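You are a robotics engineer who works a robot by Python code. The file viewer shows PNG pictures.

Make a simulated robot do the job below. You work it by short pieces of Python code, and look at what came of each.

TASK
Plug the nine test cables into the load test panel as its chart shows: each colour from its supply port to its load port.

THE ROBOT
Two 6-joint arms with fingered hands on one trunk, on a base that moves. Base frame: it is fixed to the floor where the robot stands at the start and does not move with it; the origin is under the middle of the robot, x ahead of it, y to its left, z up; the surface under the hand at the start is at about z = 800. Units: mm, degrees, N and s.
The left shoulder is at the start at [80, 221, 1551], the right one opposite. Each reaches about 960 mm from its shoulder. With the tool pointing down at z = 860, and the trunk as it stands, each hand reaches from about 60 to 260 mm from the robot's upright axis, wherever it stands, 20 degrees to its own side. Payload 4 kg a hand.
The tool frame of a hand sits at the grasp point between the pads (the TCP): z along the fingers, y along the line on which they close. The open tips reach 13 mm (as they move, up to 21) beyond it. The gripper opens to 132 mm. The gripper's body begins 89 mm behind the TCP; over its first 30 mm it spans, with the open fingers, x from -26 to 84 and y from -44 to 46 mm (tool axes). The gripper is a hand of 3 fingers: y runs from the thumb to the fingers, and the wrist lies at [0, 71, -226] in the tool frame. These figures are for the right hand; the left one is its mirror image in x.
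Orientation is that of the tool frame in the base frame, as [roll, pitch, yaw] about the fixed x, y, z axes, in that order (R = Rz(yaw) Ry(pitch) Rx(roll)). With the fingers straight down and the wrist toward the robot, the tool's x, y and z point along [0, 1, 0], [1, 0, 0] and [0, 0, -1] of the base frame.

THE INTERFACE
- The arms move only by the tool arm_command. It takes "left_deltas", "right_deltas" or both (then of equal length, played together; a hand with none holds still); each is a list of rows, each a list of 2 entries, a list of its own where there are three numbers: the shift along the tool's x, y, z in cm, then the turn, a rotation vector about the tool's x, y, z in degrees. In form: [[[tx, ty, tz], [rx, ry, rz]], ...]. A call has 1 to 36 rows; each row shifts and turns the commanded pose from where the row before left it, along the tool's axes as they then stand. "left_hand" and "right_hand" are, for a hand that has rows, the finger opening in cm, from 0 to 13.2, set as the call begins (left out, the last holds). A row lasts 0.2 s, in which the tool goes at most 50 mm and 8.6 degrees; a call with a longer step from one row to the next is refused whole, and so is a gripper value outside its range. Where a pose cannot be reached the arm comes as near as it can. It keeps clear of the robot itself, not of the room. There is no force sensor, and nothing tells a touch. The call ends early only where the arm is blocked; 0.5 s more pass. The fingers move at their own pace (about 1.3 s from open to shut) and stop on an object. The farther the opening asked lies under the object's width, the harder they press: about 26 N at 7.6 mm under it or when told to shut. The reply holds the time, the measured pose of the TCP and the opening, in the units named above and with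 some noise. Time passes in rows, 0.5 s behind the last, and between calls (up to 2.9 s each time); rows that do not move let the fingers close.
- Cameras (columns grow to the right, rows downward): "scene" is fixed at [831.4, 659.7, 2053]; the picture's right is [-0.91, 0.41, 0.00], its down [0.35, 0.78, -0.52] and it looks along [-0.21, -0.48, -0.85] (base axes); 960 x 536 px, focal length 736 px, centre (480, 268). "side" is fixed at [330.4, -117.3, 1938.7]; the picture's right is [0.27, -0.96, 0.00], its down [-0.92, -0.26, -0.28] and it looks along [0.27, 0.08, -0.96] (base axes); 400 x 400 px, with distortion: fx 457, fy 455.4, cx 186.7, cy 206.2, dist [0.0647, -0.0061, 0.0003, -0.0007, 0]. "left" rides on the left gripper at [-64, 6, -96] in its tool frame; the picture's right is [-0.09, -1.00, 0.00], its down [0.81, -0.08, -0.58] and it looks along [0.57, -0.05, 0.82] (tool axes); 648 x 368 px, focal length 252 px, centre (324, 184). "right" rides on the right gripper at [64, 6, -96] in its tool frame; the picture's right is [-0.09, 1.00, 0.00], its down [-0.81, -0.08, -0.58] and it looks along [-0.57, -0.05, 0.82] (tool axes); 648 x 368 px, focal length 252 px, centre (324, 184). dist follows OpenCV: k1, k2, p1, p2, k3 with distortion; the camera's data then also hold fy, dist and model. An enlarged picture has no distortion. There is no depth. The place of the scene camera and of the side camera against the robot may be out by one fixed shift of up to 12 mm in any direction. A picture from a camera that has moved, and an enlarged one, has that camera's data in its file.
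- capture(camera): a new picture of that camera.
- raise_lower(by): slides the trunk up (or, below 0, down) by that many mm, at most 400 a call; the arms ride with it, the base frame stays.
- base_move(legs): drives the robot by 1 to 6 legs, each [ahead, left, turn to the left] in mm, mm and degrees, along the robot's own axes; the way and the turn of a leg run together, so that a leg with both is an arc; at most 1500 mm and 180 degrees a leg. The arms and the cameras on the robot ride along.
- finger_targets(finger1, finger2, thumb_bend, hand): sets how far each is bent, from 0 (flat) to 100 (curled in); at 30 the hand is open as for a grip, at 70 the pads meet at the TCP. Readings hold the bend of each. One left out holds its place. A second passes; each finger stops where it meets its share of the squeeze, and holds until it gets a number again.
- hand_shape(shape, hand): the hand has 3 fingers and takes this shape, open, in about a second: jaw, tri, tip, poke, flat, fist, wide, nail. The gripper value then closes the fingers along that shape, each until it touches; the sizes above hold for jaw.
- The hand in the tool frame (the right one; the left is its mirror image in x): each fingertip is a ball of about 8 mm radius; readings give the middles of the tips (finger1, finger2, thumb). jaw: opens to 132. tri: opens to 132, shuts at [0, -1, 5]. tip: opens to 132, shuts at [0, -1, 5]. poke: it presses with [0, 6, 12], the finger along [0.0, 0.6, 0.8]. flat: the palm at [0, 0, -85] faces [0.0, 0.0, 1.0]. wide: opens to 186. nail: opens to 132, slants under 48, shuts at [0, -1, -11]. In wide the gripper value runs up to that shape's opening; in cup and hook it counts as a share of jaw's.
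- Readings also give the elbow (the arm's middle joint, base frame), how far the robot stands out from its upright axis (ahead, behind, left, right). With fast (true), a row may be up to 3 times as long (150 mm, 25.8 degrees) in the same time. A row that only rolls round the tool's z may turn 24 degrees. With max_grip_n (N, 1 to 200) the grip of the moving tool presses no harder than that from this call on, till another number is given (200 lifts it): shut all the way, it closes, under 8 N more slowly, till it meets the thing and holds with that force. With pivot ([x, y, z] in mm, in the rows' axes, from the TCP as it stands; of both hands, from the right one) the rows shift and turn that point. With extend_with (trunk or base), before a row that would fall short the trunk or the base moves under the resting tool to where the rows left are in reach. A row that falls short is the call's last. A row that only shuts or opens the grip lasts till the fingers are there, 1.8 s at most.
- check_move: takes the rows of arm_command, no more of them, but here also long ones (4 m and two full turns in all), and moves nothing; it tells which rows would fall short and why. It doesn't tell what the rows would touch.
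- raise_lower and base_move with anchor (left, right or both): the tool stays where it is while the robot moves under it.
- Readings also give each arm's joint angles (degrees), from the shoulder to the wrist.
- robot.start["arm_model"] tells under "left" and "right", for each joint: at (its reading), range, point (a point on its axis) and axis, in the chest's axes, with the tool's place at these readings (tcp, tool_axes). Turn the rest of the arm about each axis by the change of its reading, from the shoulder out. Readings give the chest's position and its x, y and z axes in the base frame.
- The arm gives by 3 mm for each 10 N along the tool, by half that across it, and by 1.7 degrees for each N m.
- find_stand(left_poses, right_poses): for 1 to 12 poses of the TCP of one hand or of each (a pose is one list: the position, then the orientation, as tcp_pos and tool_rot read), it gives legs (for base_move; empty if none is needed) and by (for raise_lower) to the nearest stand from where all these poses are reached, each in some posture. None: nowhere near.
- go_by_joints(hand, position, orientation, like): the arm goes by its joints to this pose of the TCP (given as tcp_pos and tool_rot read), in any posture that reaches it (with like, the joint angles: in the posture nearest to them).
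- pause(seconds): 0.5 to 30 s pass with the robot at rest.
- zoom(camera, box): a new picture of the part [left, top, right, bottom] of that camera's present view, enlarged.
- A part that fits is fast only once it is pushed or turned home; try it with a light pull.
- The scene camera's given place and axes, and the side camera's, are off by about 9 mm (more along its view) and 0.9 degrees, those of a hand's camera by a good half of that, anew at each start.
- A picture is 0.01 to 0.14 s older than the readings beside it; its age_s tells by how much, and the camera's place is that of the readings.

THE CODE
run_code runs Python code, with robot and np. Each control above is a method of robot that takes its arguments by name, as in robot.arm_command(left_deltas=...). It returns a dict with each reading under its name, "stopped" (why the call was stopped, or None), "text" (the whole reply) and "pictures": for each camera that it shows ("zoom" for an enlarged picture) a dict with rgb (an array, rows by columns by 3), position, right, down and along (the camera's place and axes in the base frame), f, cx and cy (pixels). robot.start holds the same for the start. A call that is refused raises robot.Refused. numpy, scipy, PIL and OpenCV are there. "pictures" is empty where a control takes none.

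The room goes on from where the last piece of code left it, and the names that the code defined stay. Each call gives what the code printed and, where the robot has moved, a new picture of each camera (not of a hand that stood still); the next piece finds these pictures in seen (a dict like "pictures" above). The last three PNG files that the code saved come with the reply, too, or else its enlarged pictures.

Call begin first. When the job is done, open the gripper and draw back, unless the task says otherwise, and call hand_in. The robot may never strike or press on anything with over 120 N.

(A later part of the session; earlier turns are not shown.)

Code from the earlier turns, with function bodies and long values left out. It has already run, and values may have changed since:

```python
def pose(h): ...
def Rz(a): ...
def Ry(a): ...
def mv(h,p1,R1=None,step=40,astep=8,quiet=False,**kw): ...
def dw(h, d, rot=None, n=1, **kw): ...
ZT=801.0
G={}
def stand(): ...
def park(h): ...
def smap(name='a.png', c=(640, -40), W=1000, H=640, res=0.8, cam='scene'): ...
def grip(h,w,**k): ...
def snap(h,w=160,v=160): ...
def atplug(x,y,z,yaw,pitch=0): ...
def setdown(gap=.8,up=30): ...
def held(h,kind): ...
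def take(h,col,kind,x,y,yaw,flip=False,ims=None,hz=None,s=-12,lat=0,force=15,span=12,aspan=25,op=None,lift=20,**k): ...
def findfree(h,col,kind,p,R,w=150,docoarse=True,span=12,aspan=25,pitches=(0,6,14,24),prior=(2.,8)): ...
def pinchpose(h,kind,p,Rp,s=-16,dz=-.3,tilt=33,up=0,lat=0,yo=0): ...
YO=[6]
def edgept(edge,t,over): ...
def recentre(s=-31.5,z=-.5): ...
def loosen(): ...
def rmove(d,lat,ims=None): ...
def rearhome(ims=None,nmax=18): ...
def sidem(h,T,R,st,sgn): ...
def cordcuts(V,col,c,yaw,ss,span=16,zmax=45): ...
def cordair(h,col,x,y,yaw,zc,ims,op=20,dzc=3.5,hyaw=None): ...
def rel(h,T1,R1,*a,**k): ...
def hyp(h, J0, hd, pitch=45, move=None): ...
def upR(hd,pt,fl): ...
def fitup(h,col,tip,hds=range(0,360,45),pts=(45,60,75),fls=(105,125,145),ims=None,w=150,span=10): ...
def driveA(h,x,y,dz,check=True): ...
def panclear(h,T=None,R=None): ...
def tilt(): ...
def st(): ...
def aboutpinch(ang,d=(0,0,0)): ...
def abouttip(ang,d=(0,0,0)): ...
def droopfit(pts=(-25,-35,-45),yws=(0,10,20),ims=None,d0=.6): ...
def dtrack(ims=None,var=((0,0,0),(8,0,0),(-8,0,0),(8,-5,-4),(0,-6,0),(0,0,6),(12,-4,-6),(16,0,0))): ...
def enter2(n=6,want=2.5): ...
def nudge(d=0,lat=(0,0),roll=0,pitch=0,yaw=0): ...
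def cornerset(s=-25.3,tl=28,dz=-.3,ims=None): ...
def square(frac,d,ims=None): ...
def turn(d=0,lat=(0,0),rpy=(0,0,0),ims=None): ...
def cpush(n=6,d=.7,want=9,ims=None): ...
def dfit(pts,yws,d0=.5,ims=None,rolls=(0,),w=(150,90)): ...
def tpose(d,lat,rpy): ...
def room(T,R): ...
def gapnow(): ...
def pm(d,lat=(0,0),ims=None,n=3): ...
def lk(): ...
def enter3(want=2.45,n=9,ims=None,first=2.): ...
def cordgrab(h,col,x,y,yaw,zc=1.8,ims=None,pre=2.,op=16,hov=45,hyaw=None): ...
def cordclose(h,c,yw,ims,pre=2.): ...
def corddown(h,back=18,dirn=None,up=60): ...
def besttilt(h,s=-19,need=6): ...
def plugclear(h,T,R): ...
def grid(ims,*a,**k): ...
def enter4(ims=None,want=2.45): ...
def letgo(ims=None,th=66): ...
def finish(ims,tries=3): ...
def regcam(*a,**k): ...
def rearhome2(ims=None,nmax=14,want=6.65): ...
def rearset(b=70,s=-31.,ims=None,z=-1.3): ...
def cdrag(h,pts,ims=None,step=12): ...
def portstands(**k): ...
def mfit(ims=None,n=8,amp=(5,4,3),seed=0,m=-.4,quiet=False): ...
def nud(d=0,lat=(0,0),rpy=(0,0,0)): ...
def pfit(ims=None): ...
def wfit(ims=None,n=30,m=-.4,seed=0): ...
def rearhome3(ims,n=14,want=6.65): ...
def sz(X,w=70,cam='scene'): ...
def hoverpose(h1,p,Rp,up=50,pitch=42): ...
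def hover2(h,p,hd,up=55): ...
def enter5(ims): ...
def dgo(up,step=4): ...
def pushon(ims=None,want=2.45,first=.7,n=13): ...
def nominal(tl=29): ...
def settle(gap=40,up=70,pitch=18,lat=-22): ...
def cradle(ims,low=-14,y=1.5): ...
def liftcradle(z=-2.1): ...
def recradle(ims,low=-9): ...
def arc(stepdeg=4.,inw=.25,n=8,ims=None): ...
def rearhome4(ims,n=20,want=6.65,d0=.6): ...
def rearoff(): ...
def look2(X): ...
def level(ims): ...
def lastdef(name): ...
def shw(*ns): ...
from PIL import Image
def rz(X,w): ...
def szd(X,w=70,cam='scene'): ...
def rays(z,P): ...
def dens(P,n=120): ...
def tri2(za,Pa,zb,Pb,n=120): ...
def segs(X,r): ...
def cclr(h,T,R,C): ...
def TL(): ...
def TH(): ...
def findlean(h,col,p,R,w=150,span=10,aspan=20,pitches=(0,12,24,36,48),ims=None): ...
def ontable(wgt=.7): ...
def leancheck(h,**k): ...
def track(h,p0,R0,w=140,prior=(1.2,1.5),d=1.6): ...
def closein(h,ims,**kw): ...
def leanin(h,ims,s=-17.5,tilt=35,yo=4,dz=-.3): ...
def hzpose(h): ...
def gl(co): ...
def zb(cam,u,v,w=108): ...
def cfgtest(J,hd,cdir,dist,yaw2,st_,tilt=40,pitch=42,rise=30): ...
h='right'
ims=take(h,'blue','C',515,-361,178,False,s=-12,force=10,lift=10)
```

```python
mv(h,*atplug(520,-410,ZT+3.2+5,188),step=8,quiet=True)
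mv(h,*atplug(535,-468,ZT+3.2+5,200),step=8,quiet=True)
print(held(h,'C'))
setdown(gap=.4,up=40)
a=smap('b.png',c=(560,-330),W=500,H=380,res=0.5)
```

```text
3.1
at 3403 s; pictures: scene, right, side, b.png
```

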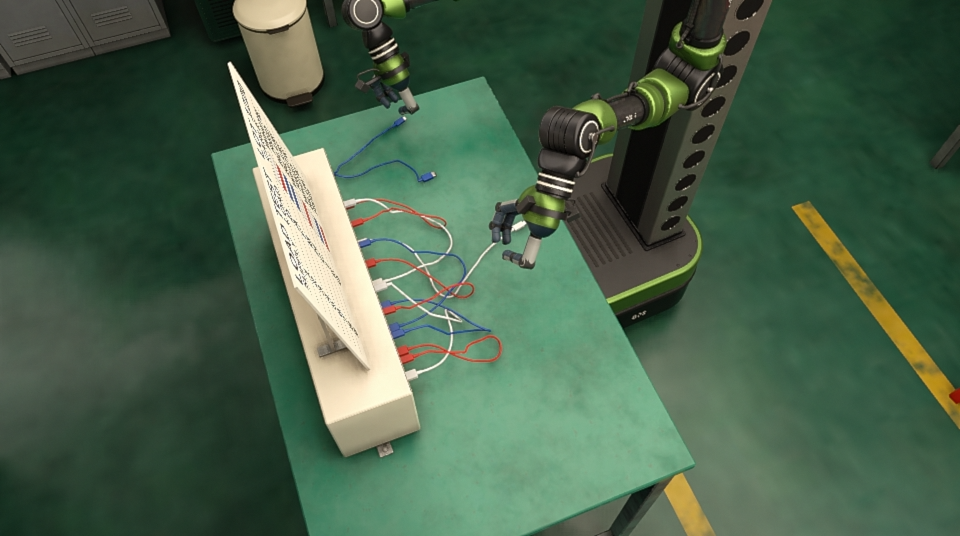

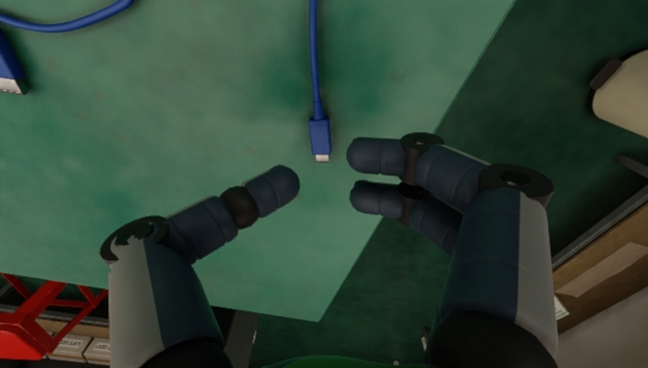

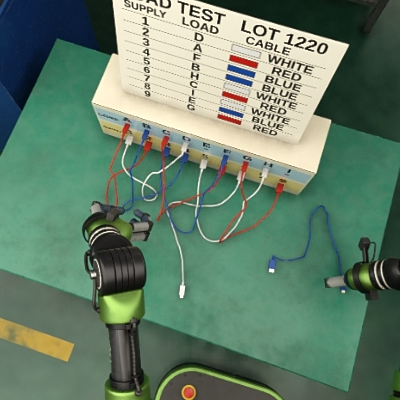

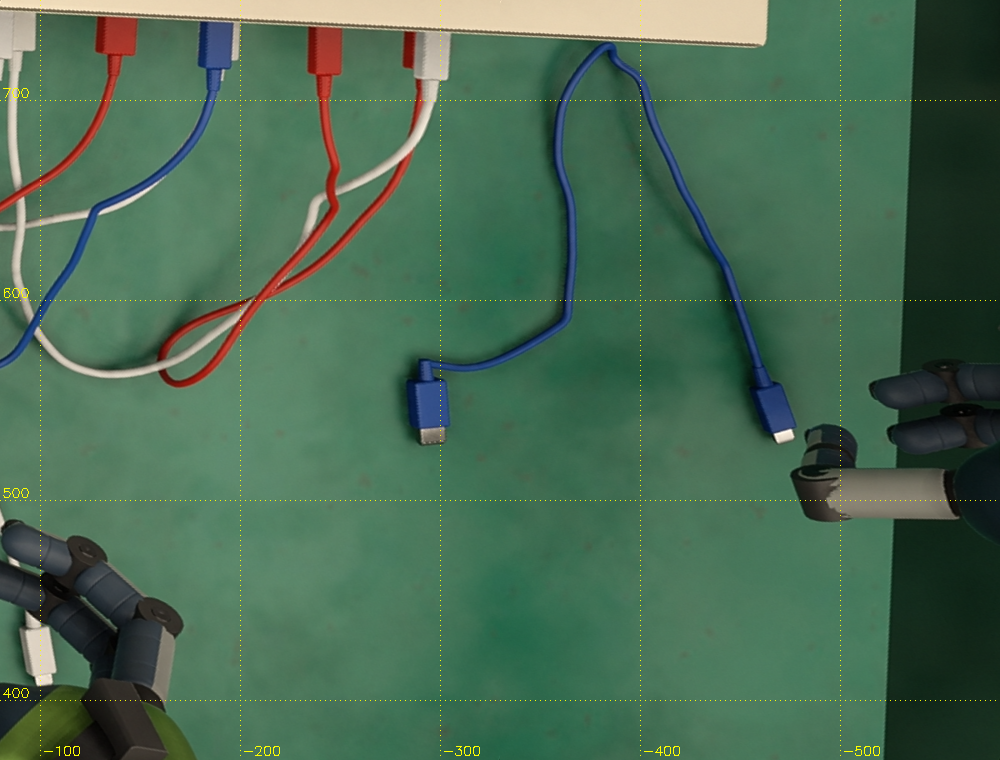

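```python
ims=[]
c_,yw=cordgrab(h,'blue',603,-362,180,1.8,ims,op=14,hyaw=178)
ims.append(snap(h,648,184))
cdrag(h,[(c_[0]+2,c_[1]-4,184,45)],step=6)
ims.append(snap(h,648,184))
grid(ims,'a.png',2)
Image.fromarray(sz([570,-320,820],60,'scene')).save('b.png')
```

```text
cord [ 603.  -362.9  802.8] yaw 173.7 n 14 dia 3.4
 cord [ 603.  -362.6  802.8] yaw 174.0 n 7 dia 3.4
[76.0, 76.0, 62.0] [[12.4, 5.0, -9.7], [-11.8, 5.0, -9.9], [-0.4, -5.7, -12.3]] 0.0 nail
at 3414 s; pictures: scene, right, side, a.png, b.png
```

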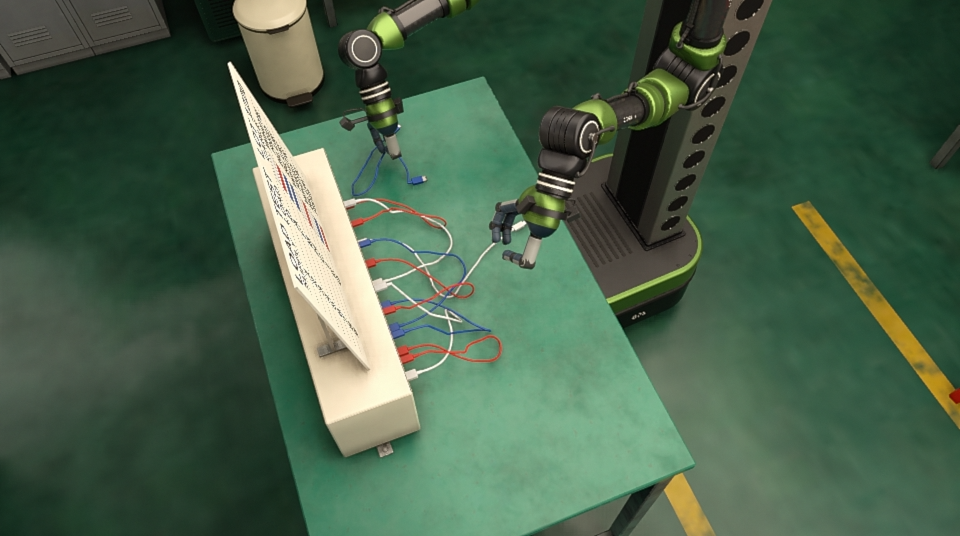

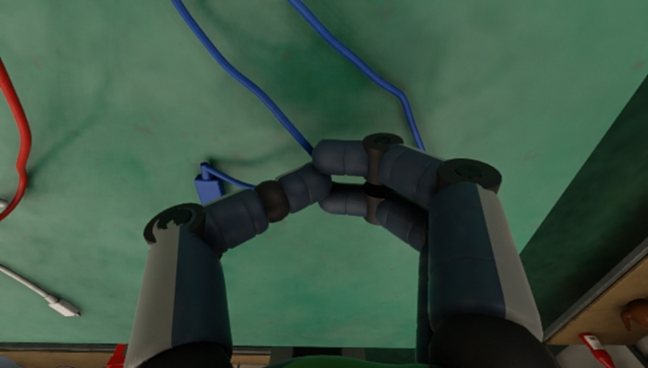

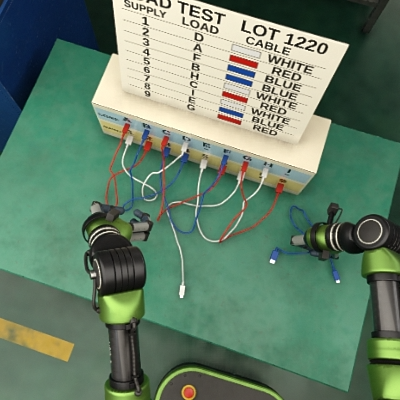

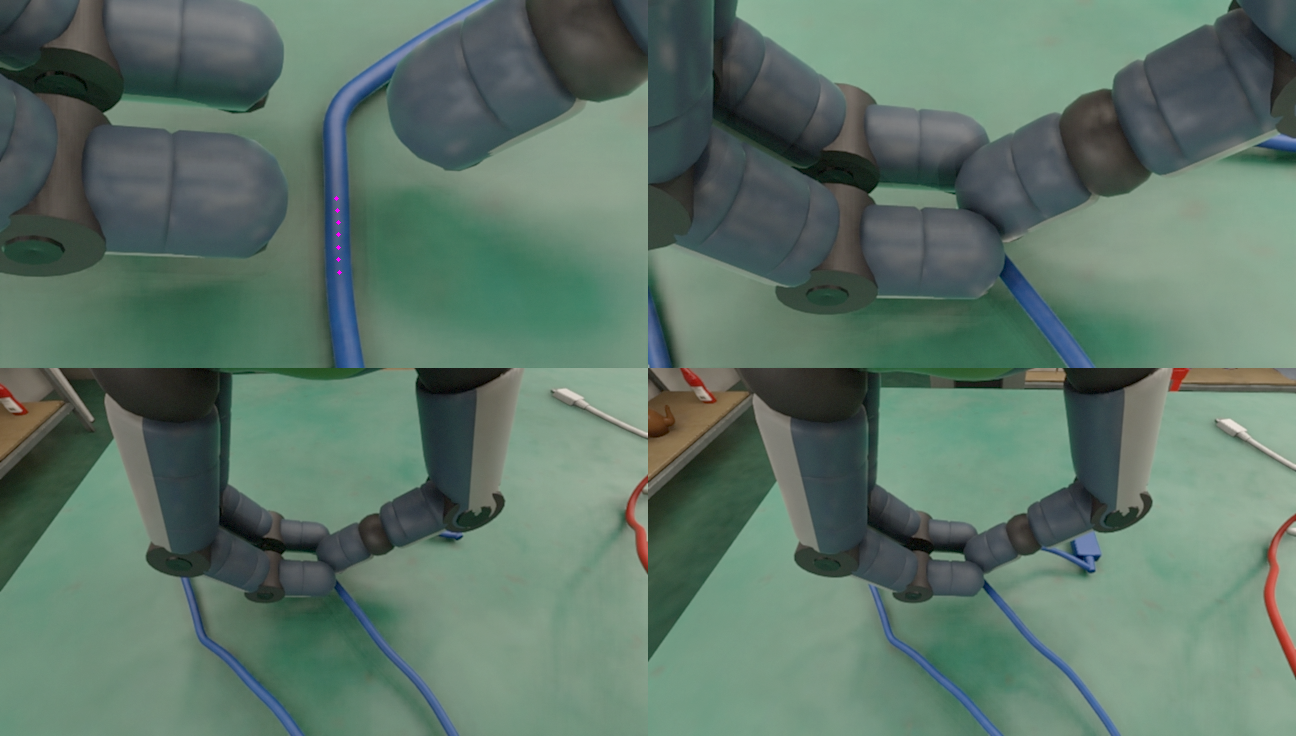

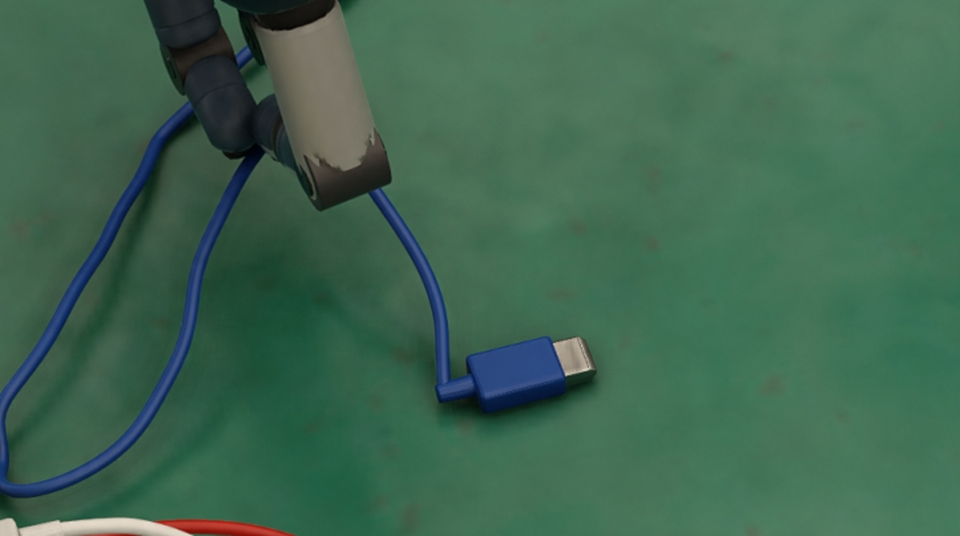

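```python
cdrag(h,[(c_[0],c_[1]-4,180,20),(c_[0],c_[1]-4,178,11.5)],step=6)
grip(h,20,max_grip_n=200);dw(h,[0,0,25],n=3);dw(h,[0,-10,50],n=3)
park('right')
a=smap('b.png',c=(520,-300),W=560,H=440,res=0.6)
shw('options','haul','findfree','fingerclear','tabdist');print(YO)
```

```text
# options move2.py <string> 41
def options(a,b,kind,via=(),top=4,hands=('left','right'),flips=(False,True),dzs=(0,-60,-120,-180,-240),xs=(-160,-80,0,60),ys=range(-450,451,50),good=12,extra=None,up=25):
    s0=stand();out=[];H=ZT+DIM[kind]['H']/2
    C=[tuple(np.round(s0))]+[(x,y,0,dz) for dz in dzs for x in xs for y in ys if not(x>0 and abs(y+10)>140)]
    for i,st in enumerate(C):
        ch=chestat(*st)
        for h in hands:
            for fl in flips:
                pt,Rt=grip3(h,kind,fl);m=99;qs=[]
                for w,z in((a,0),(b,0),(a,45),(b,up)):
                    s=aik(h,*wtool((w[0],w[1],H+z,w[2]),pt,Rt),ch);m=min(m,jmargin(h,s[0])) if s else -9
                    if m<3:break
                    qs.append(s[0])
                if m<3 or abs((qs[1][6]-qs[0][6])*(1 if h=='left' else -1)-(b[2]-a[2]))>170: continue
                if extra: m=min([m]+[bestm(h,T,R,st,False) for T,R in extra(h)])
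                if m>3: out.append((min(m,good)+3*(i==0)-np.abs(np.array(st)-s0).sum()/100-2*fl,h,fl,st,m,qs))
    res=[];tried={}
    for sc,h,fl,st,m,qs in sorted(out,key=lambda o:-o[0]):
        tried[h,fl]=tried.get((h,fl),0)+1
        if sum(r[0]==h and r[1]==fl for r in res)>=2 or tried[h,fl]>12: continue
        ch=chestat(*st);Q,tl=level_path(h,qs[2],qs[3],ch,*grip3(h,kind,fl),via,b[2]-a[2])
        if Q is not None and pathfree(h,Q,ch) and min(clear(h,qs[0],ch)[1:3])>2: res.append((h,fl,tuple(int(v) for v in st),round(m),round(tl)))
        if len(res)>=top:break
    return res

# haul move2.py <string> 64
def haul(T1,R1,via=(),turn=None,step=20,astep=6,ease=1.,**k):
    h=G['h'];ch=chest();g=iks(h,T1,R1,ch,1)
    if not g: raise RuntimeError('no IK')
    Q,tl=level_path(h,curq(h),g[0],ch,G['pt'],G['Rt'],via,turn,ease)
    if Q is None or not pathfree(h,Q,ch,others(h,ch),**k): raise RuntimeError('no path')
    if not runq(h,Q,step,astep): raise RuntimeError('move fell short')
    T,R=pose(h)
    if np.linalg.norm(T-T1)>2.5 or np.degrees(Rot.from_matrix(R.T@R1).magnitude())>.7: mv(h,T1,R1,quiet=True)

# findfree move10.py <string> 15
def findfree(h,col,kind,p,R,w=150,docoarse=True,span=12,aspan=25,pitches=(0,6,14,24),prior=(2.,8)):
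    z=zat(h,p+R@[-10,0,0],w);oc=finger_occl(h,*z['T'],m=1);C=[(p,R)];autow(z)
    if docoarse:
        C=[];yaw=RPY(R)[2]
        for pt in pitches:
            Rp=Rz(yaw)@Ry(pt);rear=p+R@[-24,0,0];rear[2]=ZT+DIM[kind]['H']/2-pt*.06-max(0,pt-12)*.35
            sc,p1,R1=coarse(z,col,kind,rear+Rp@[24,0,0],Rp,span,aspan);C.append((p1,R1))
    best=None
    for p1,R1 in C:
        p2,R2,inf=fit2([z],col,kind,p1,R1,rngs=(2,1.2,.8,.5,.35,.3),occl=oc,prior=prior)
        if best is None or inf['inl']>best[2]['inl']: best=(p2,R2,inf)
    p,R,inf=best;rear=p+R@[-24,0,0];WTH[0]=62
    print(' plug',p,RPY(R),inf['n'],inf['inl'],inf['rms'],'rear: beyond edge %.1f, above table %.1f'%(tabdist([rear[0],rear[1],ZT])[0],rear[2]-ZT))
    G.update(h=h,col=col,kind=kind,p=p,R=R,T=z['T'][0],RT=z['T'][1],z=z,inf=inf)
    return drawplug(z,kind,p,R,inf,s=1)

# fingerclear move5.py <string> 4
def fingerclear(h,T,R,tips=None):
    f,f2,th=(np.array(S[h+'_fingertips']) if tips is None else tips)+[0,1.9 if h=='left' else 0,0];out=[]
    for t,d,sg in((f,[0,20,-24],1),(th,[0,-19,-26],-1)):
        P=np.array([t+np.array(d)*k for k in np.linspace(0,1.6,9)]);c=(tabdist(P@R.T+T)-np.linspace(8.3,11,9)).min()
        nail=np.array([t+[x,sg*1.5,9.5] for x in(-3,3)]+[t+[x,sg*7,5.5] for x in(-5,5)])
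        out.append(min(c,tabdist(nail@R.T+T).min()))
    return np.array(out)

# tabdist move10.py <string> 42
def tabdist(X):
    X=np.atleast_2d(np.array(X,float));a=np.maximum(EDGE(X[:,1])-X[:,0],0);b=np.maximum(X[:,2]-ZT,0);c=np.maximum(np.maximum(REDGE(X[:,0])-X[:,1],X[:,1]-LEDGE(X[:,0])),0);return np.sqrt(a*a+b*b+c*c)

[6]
at 3427 s; pictures: scene, right, side, b.png
```

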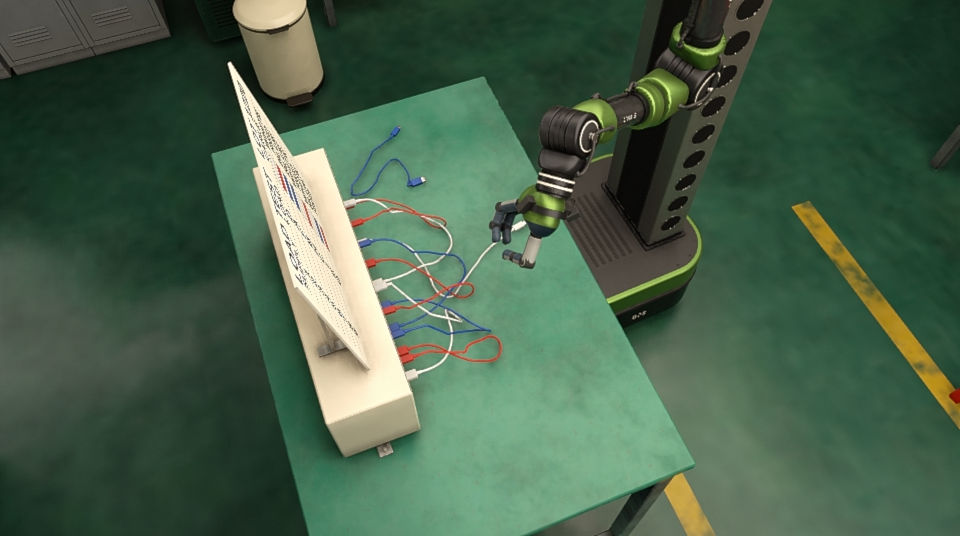

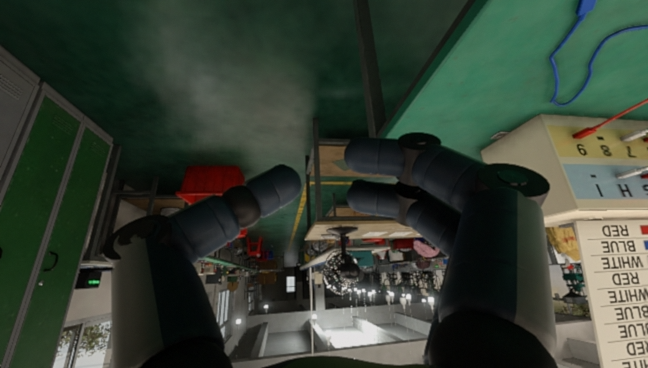

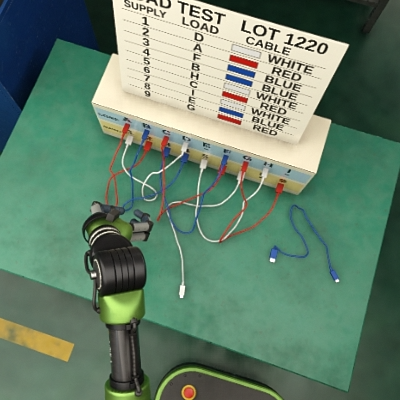

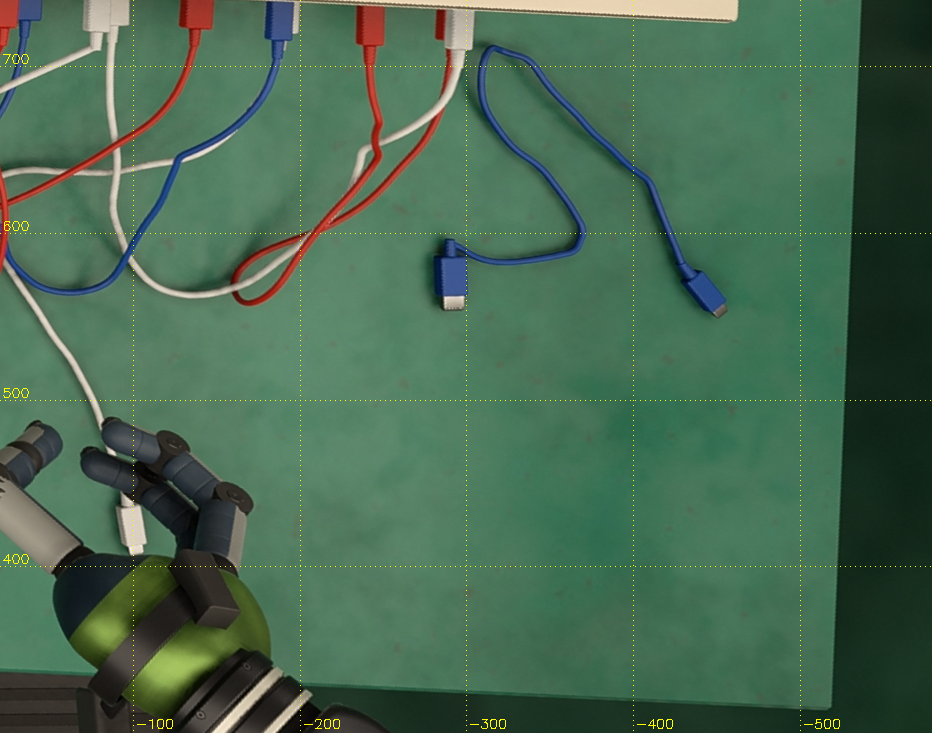

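```python
h='left';ims=[]
take(h,'blue','A',560,-290,184,False,ims,s=-12,force=15,lift=10)
GL=dict(G)
mv(h,*atplug(520,-262,ZT+3.9+8,175),step=8,quiet=True);print(held(h,'A'))
grid(ims,'a.png',2)
a=smap('b.png',c=(520,-300),W=560,H=440,res=0.7)
```

```text
plug [ 562.22 -287.54  805.01] [  -0.4     5.5  -178.06] score 0.72 122 103 0.04 low 0.0
 plug [ 561.98 -288.14  805.24] [   1.98    0.82 -178.15] score 0.00 138 83 0.052 low 0.0
 hz 12.6 width 8.8 -> 8.1
8.0
at 3444 s; pictures: scene, left, side, a.png, b.png
```

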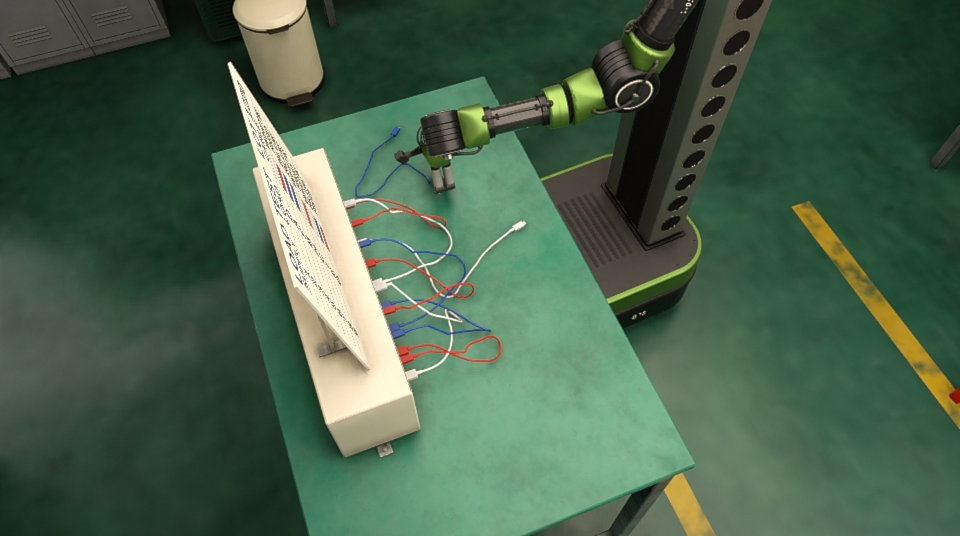

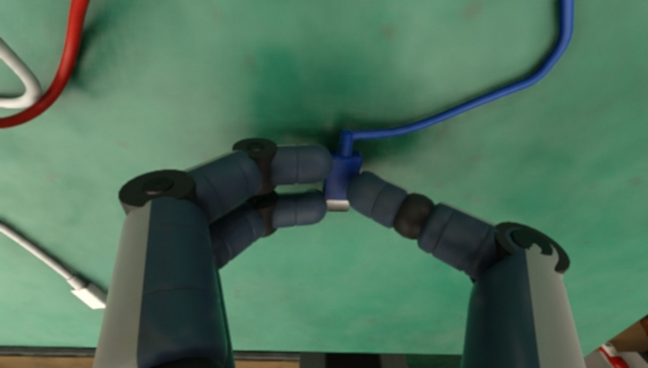

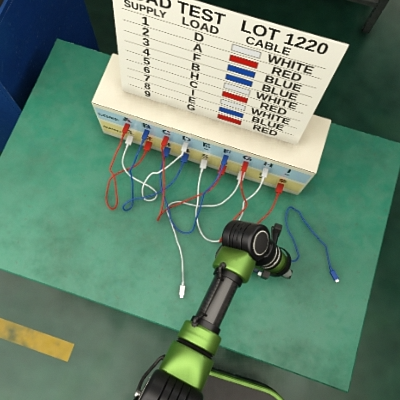

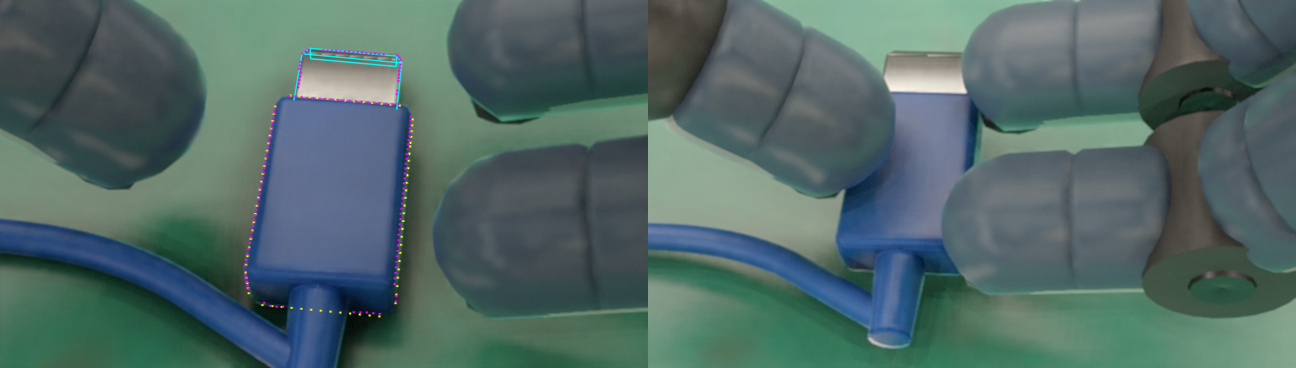

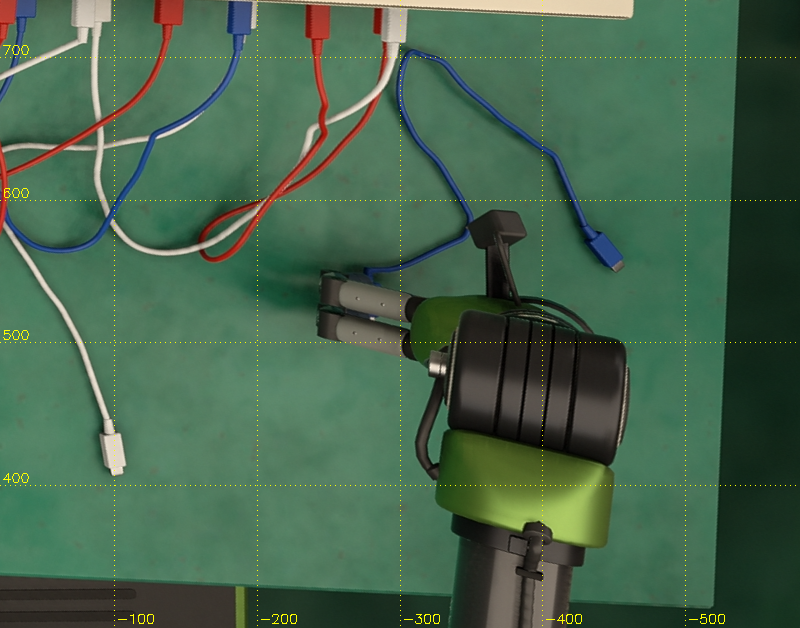

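```python
h='right';ims=[]
take(h,'blue','C',553,-448,222,False,ims,s=-12,force=12,lift=10)
GRr=dict(G)
grid(ims,'a.png',2)
def gpose_(Gx,x,y,z,yaw):
    R=Rz(yaw)@Gx['Rt'].T;return np.array([x,y,z])-R@Gx['pt'],R
def joint_(Gx):
    T,R=pose(Gx['h']);return T+R@(Gx['pt']+Gx['Rt']@[-36,0,0])
for st_ in[(0,-330,0,-100),(-80,-330,0,-100),(-80,-330,0,-160),(-160,-330,0,-160),(0,-330,0,-160)]:
    o=[]
    for t in(-180,-230):
        p_,_=edgept('front',t,9);Rp=Rz(177)@Ry(18);pe=p_+Rp@[24,0,0]+[0,0,ZT]
        o.append((t,round(sidem('left',*gpose_(GL,p_[0]-30,t,ZT+10,172),st_,0)),round(sidem('left',*pinchpose('left','A',pe,Rp,s=-17.5,tilt=40),st_,0))))
    print(st_,o,[round(sidem('right',*gpose_(GRr,x,y,ZT+10,yw),st_,0)) for x,y,yw in[(560,-450,222),(620,-490,222),(660,-480,222)]])
```

```text
plug [ 554.26 -449.46  804.37] [  -3.61   -0.39 -140.56] score 0.73 70 58 0.046 low -0.4
 plug [ 555.96 -447.86  804.36] [  -1.03   -0.63 -140.85] score 0.00 119 100 0.043 low -0.2
 hz 11.5 width 4.1 -> 3.4
(0, -330, 0, -100) [(-180, 23, 20), (-230, 31, 27)] [13, -1, -1]
(-80, -330, 0, -100) [(-180, 21, 21), (-230, 27, 26)] [-1, -1, -1]
(-80, -330, 0, -160) [(-180, 13, 13), (-230, 19, 18)] [-1, -1, -1]
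(-160, -330, 0, -160) [(-180, 13, 15), (-230, 18, 19)] [-1, -1, -1]
(0, -330, 0, -160) [(-180, 15, 13), (-230, 23, 20)] [3, 8, -1]
at 3458 s; pictures: scene, right, side, a.png
```

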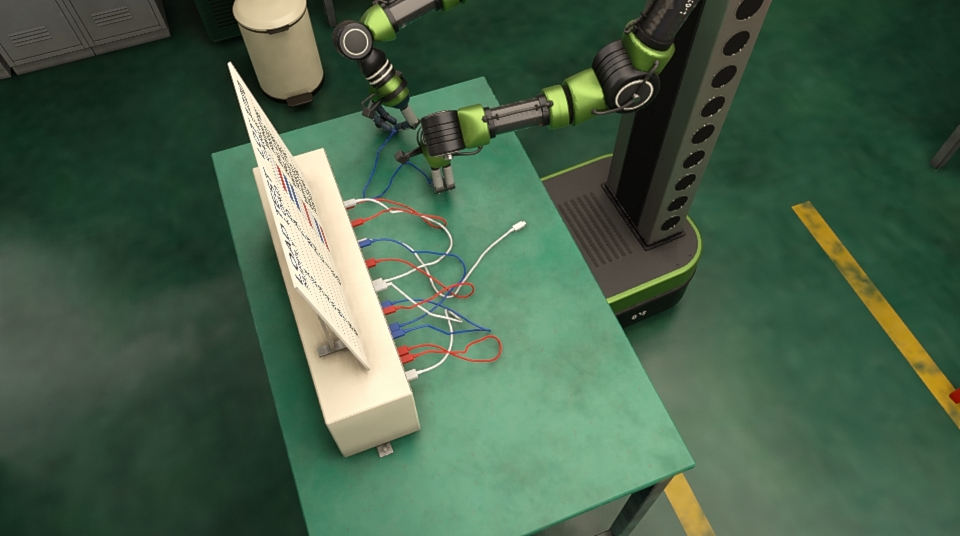

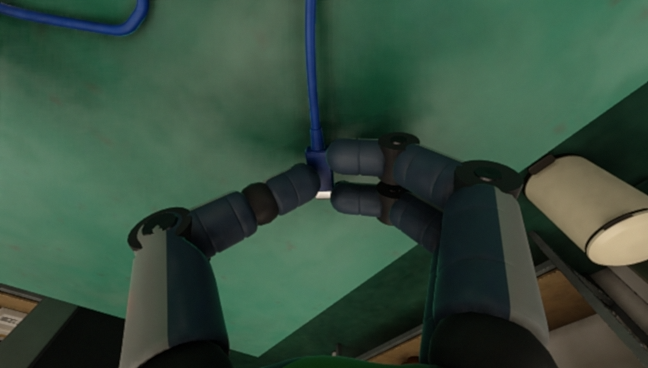

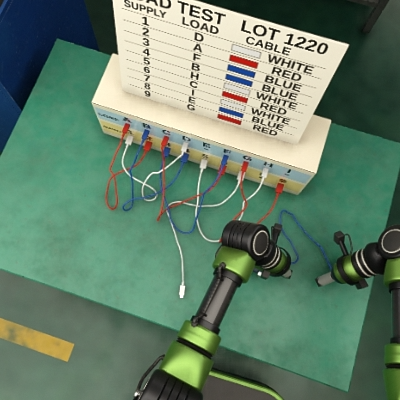

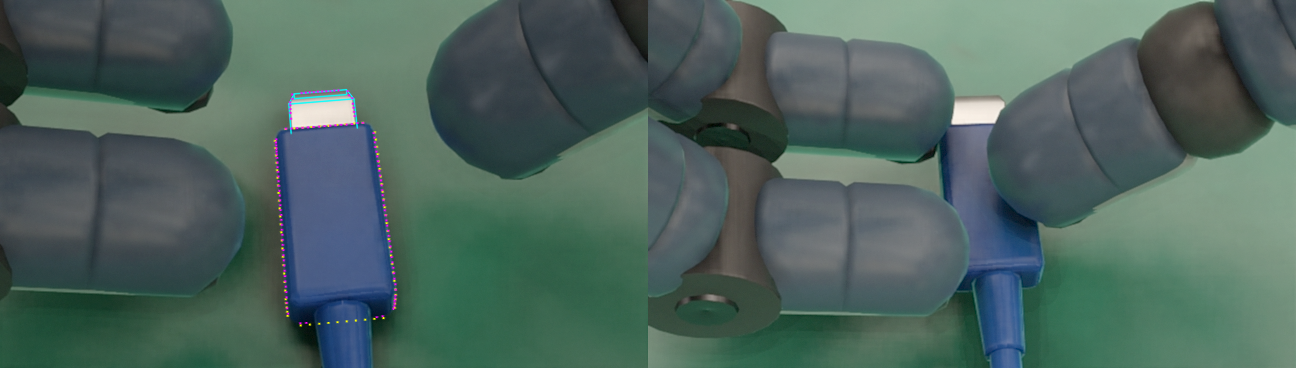

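```python
print([round(sidem('left',*gpose_(GL,x,y,ZT+14,yw),tuple(stand()),0)) for x,y,yw in[(340,-150,165),(335,-125,165),(335,-110,160),(335,-110,175)]])
mv('right',*gpose_(GRr,535,-485,ZT+13,225),step=8,quiet=True)
mv('left',*gpose_(GL,420,-225,ZT+14,170),step=10,quiet=True)
mv('left',*gpose_(GL,345,-165,ZT+14,168),step=8,quiet=True)
def dj(): return round(np.linalg.norm(joint_(GL)-joint_(GRr)),1)
print(dj(),held('left','A'),held('right','C'))
u_=joint_(GL)-joint_(GRr);u_/=np.linalg.norm(u_)
dw('left',u_*(385-dj()),n=6);print(dj(),held('left','A'),held('right','C'))
a=smap('b.png',c=(480,-300),W=560,H=440,res=0.6)
```

```text
[13, 10, 6, 14]
338.6 7.8 3.4
386.1 8.2 3.4
at 3471 s; pictures: scene, right, left, side, b.png
```

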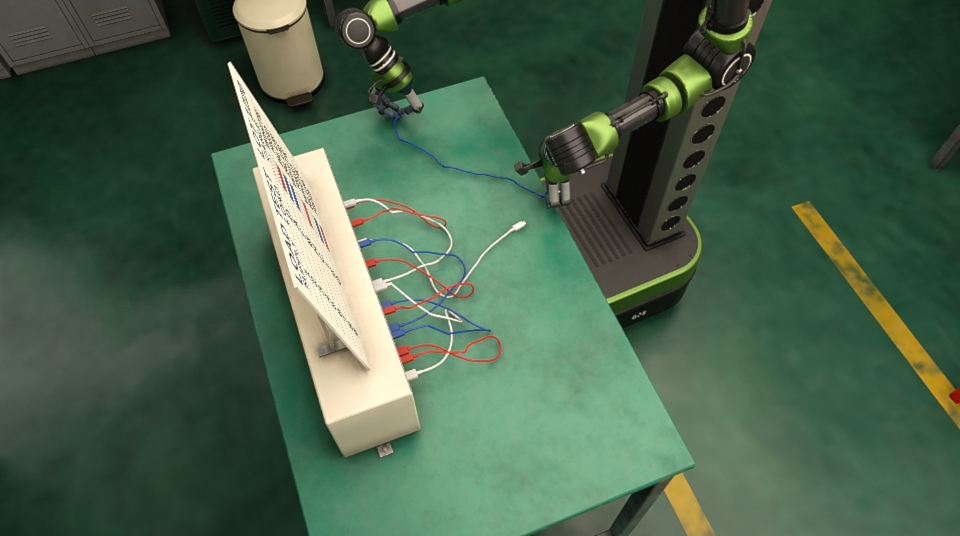

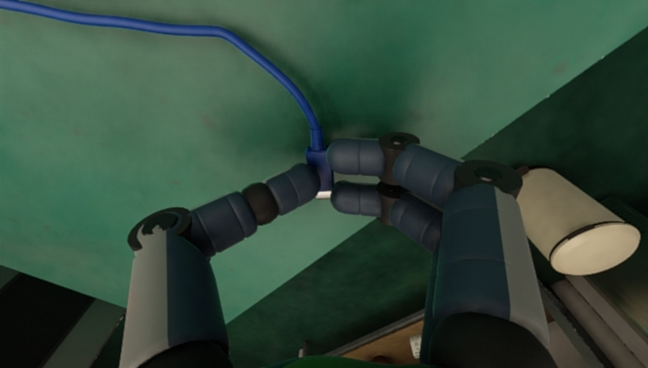

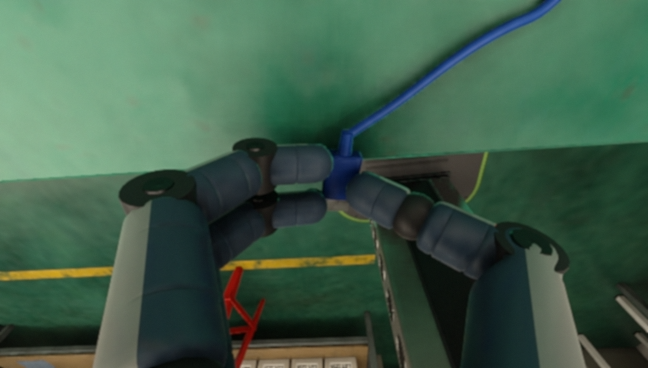

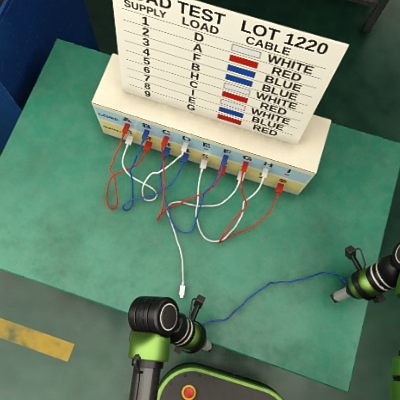

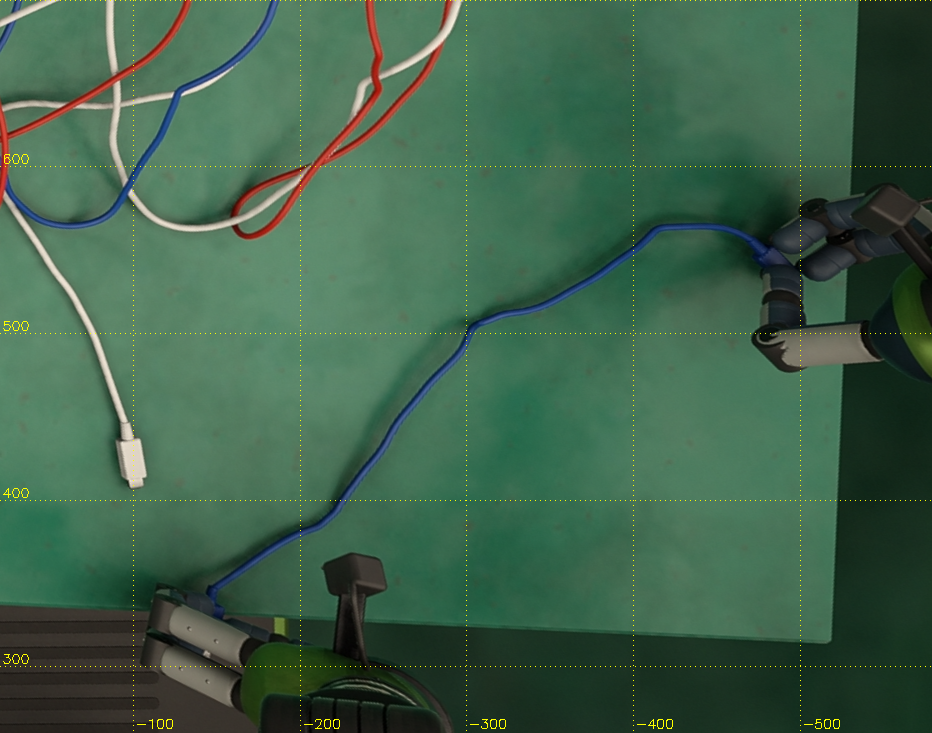

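```python
dw('left',[2,16,0],n=5);print(dj(),held('left','A'),held('right','C'))
i1=sz([450,-300,810],130,'scene')
mv('left',*gpose_(GL,345,-175,ZT+14,172),step=8,quiet=True);print(dj())
mv('right',*gpose_(GRr,535,-465,ZT+9,222),step=8,quiet=True);print(dj())
G.update(GRr);setdown(gap=.4,up=40)
i2=sz([450,-300,810],130,'scene');grid([i1,i2],'a.png',2)
```

```text
396.8 7.6 3.4
332.5
319.2
at 3481 s; pictures: scene, right, left, side, a.png
```

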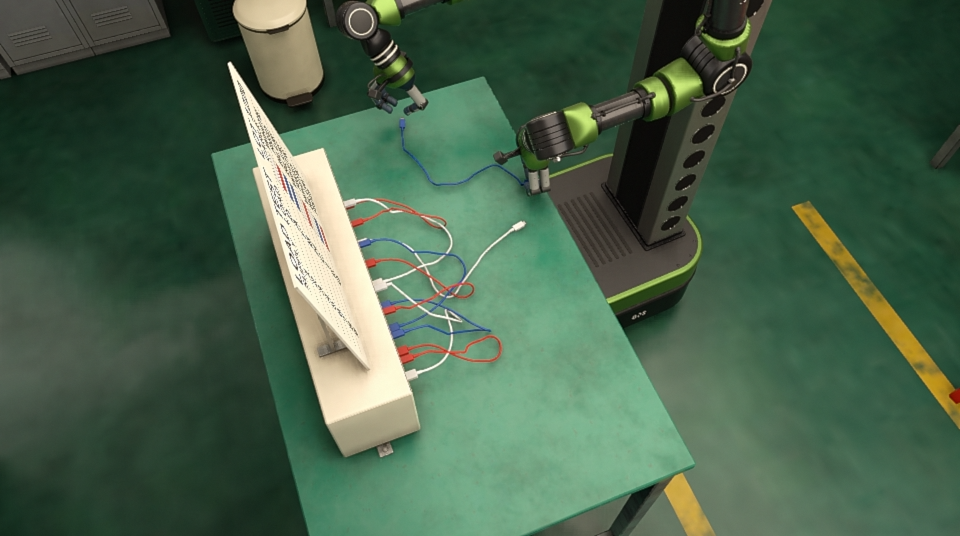

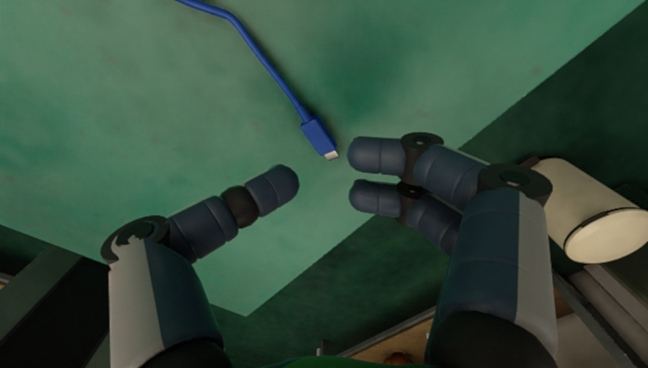

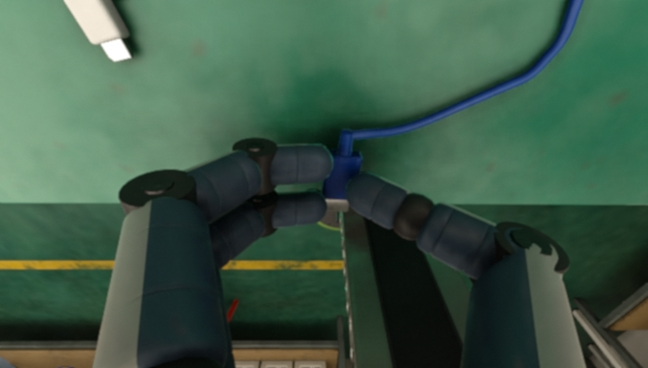

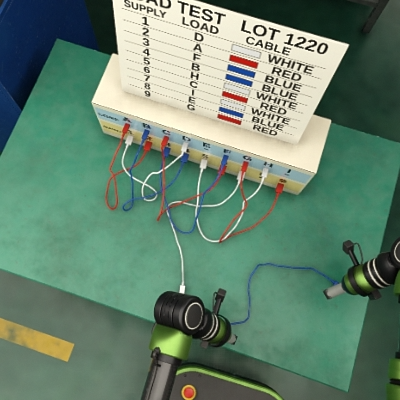

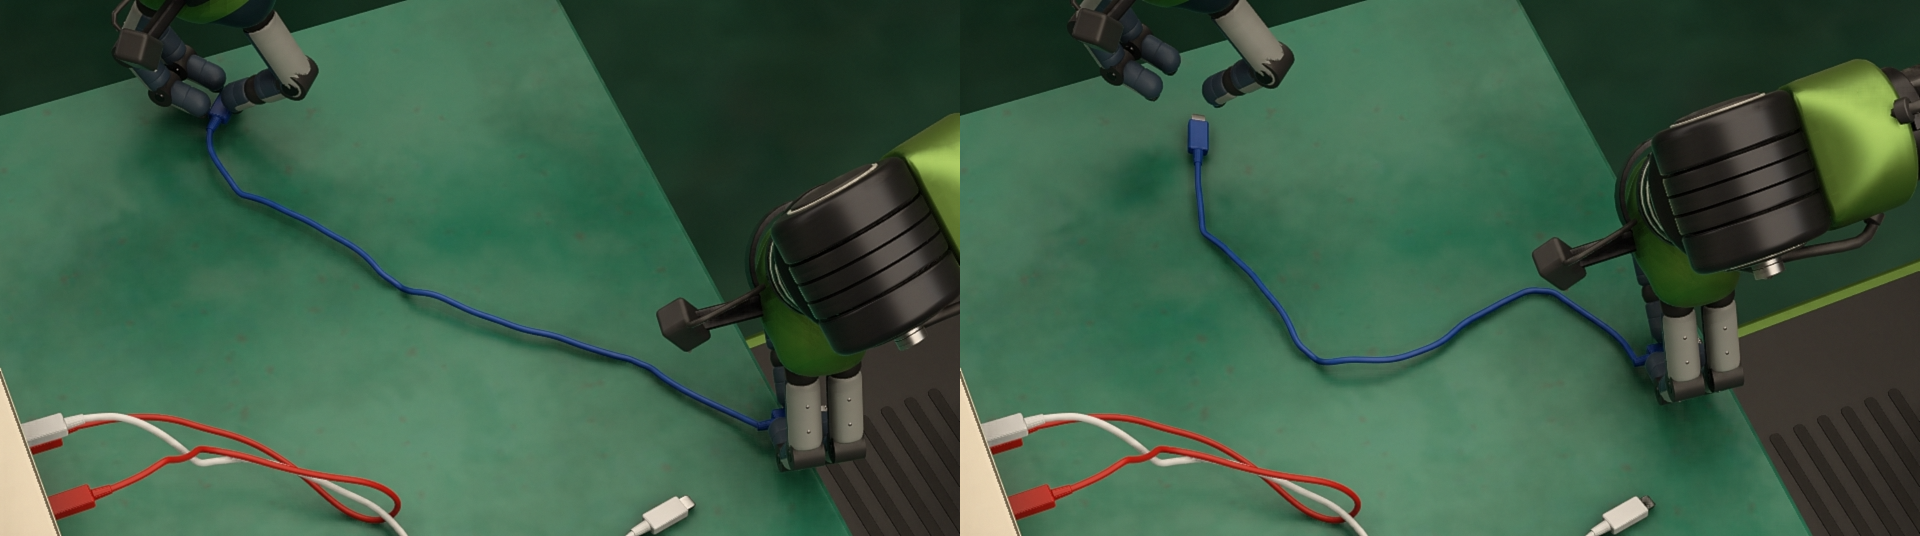

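```python
dw('right',[0,0,50],n=3);park('right')
G.update(GL);h='left';ims=[]
mv(h,*atplug(330,-190,ZT+3.9+7,168),step=8,quiet=True)
p_,G['out']=edgept('front',-185,6);p_=p_+Rz(165)@[24,0,0]
mv(h,*atplug(p_[0]-6,p_[1]+2,ZT+3.9+6,165),step=6,quiet=True)
mv(h,*atplug(p_[0],p_[1],ZT+3.9+3,165),step=4,quiet=True);ims.append(snap(h,300,175))
setdown(gap=.3,up=26)
ims.append(snap(h,400,150))
try: ims.append(findfree(h,'blue','A',G['p'],G['R'],pitches=(4,11,18,25,40),span=18,aspan=33))
finally: grid(ims,'a.png',2)
```

```text
!! None ['right hand out of reach, approached as far as the arm can: row 2 (row 2: joint 5 at its end (1 is at the shoulder); short by 6.0 mm and 0.0 degrees)']
 plug [ 320.12 -172.74  803.03] [  0.   4. 132.] 0 0 9 rear: beyond edge 0.0, above table 3.7
at 3495 s; pictures: scene, right, left, side, a.png
```

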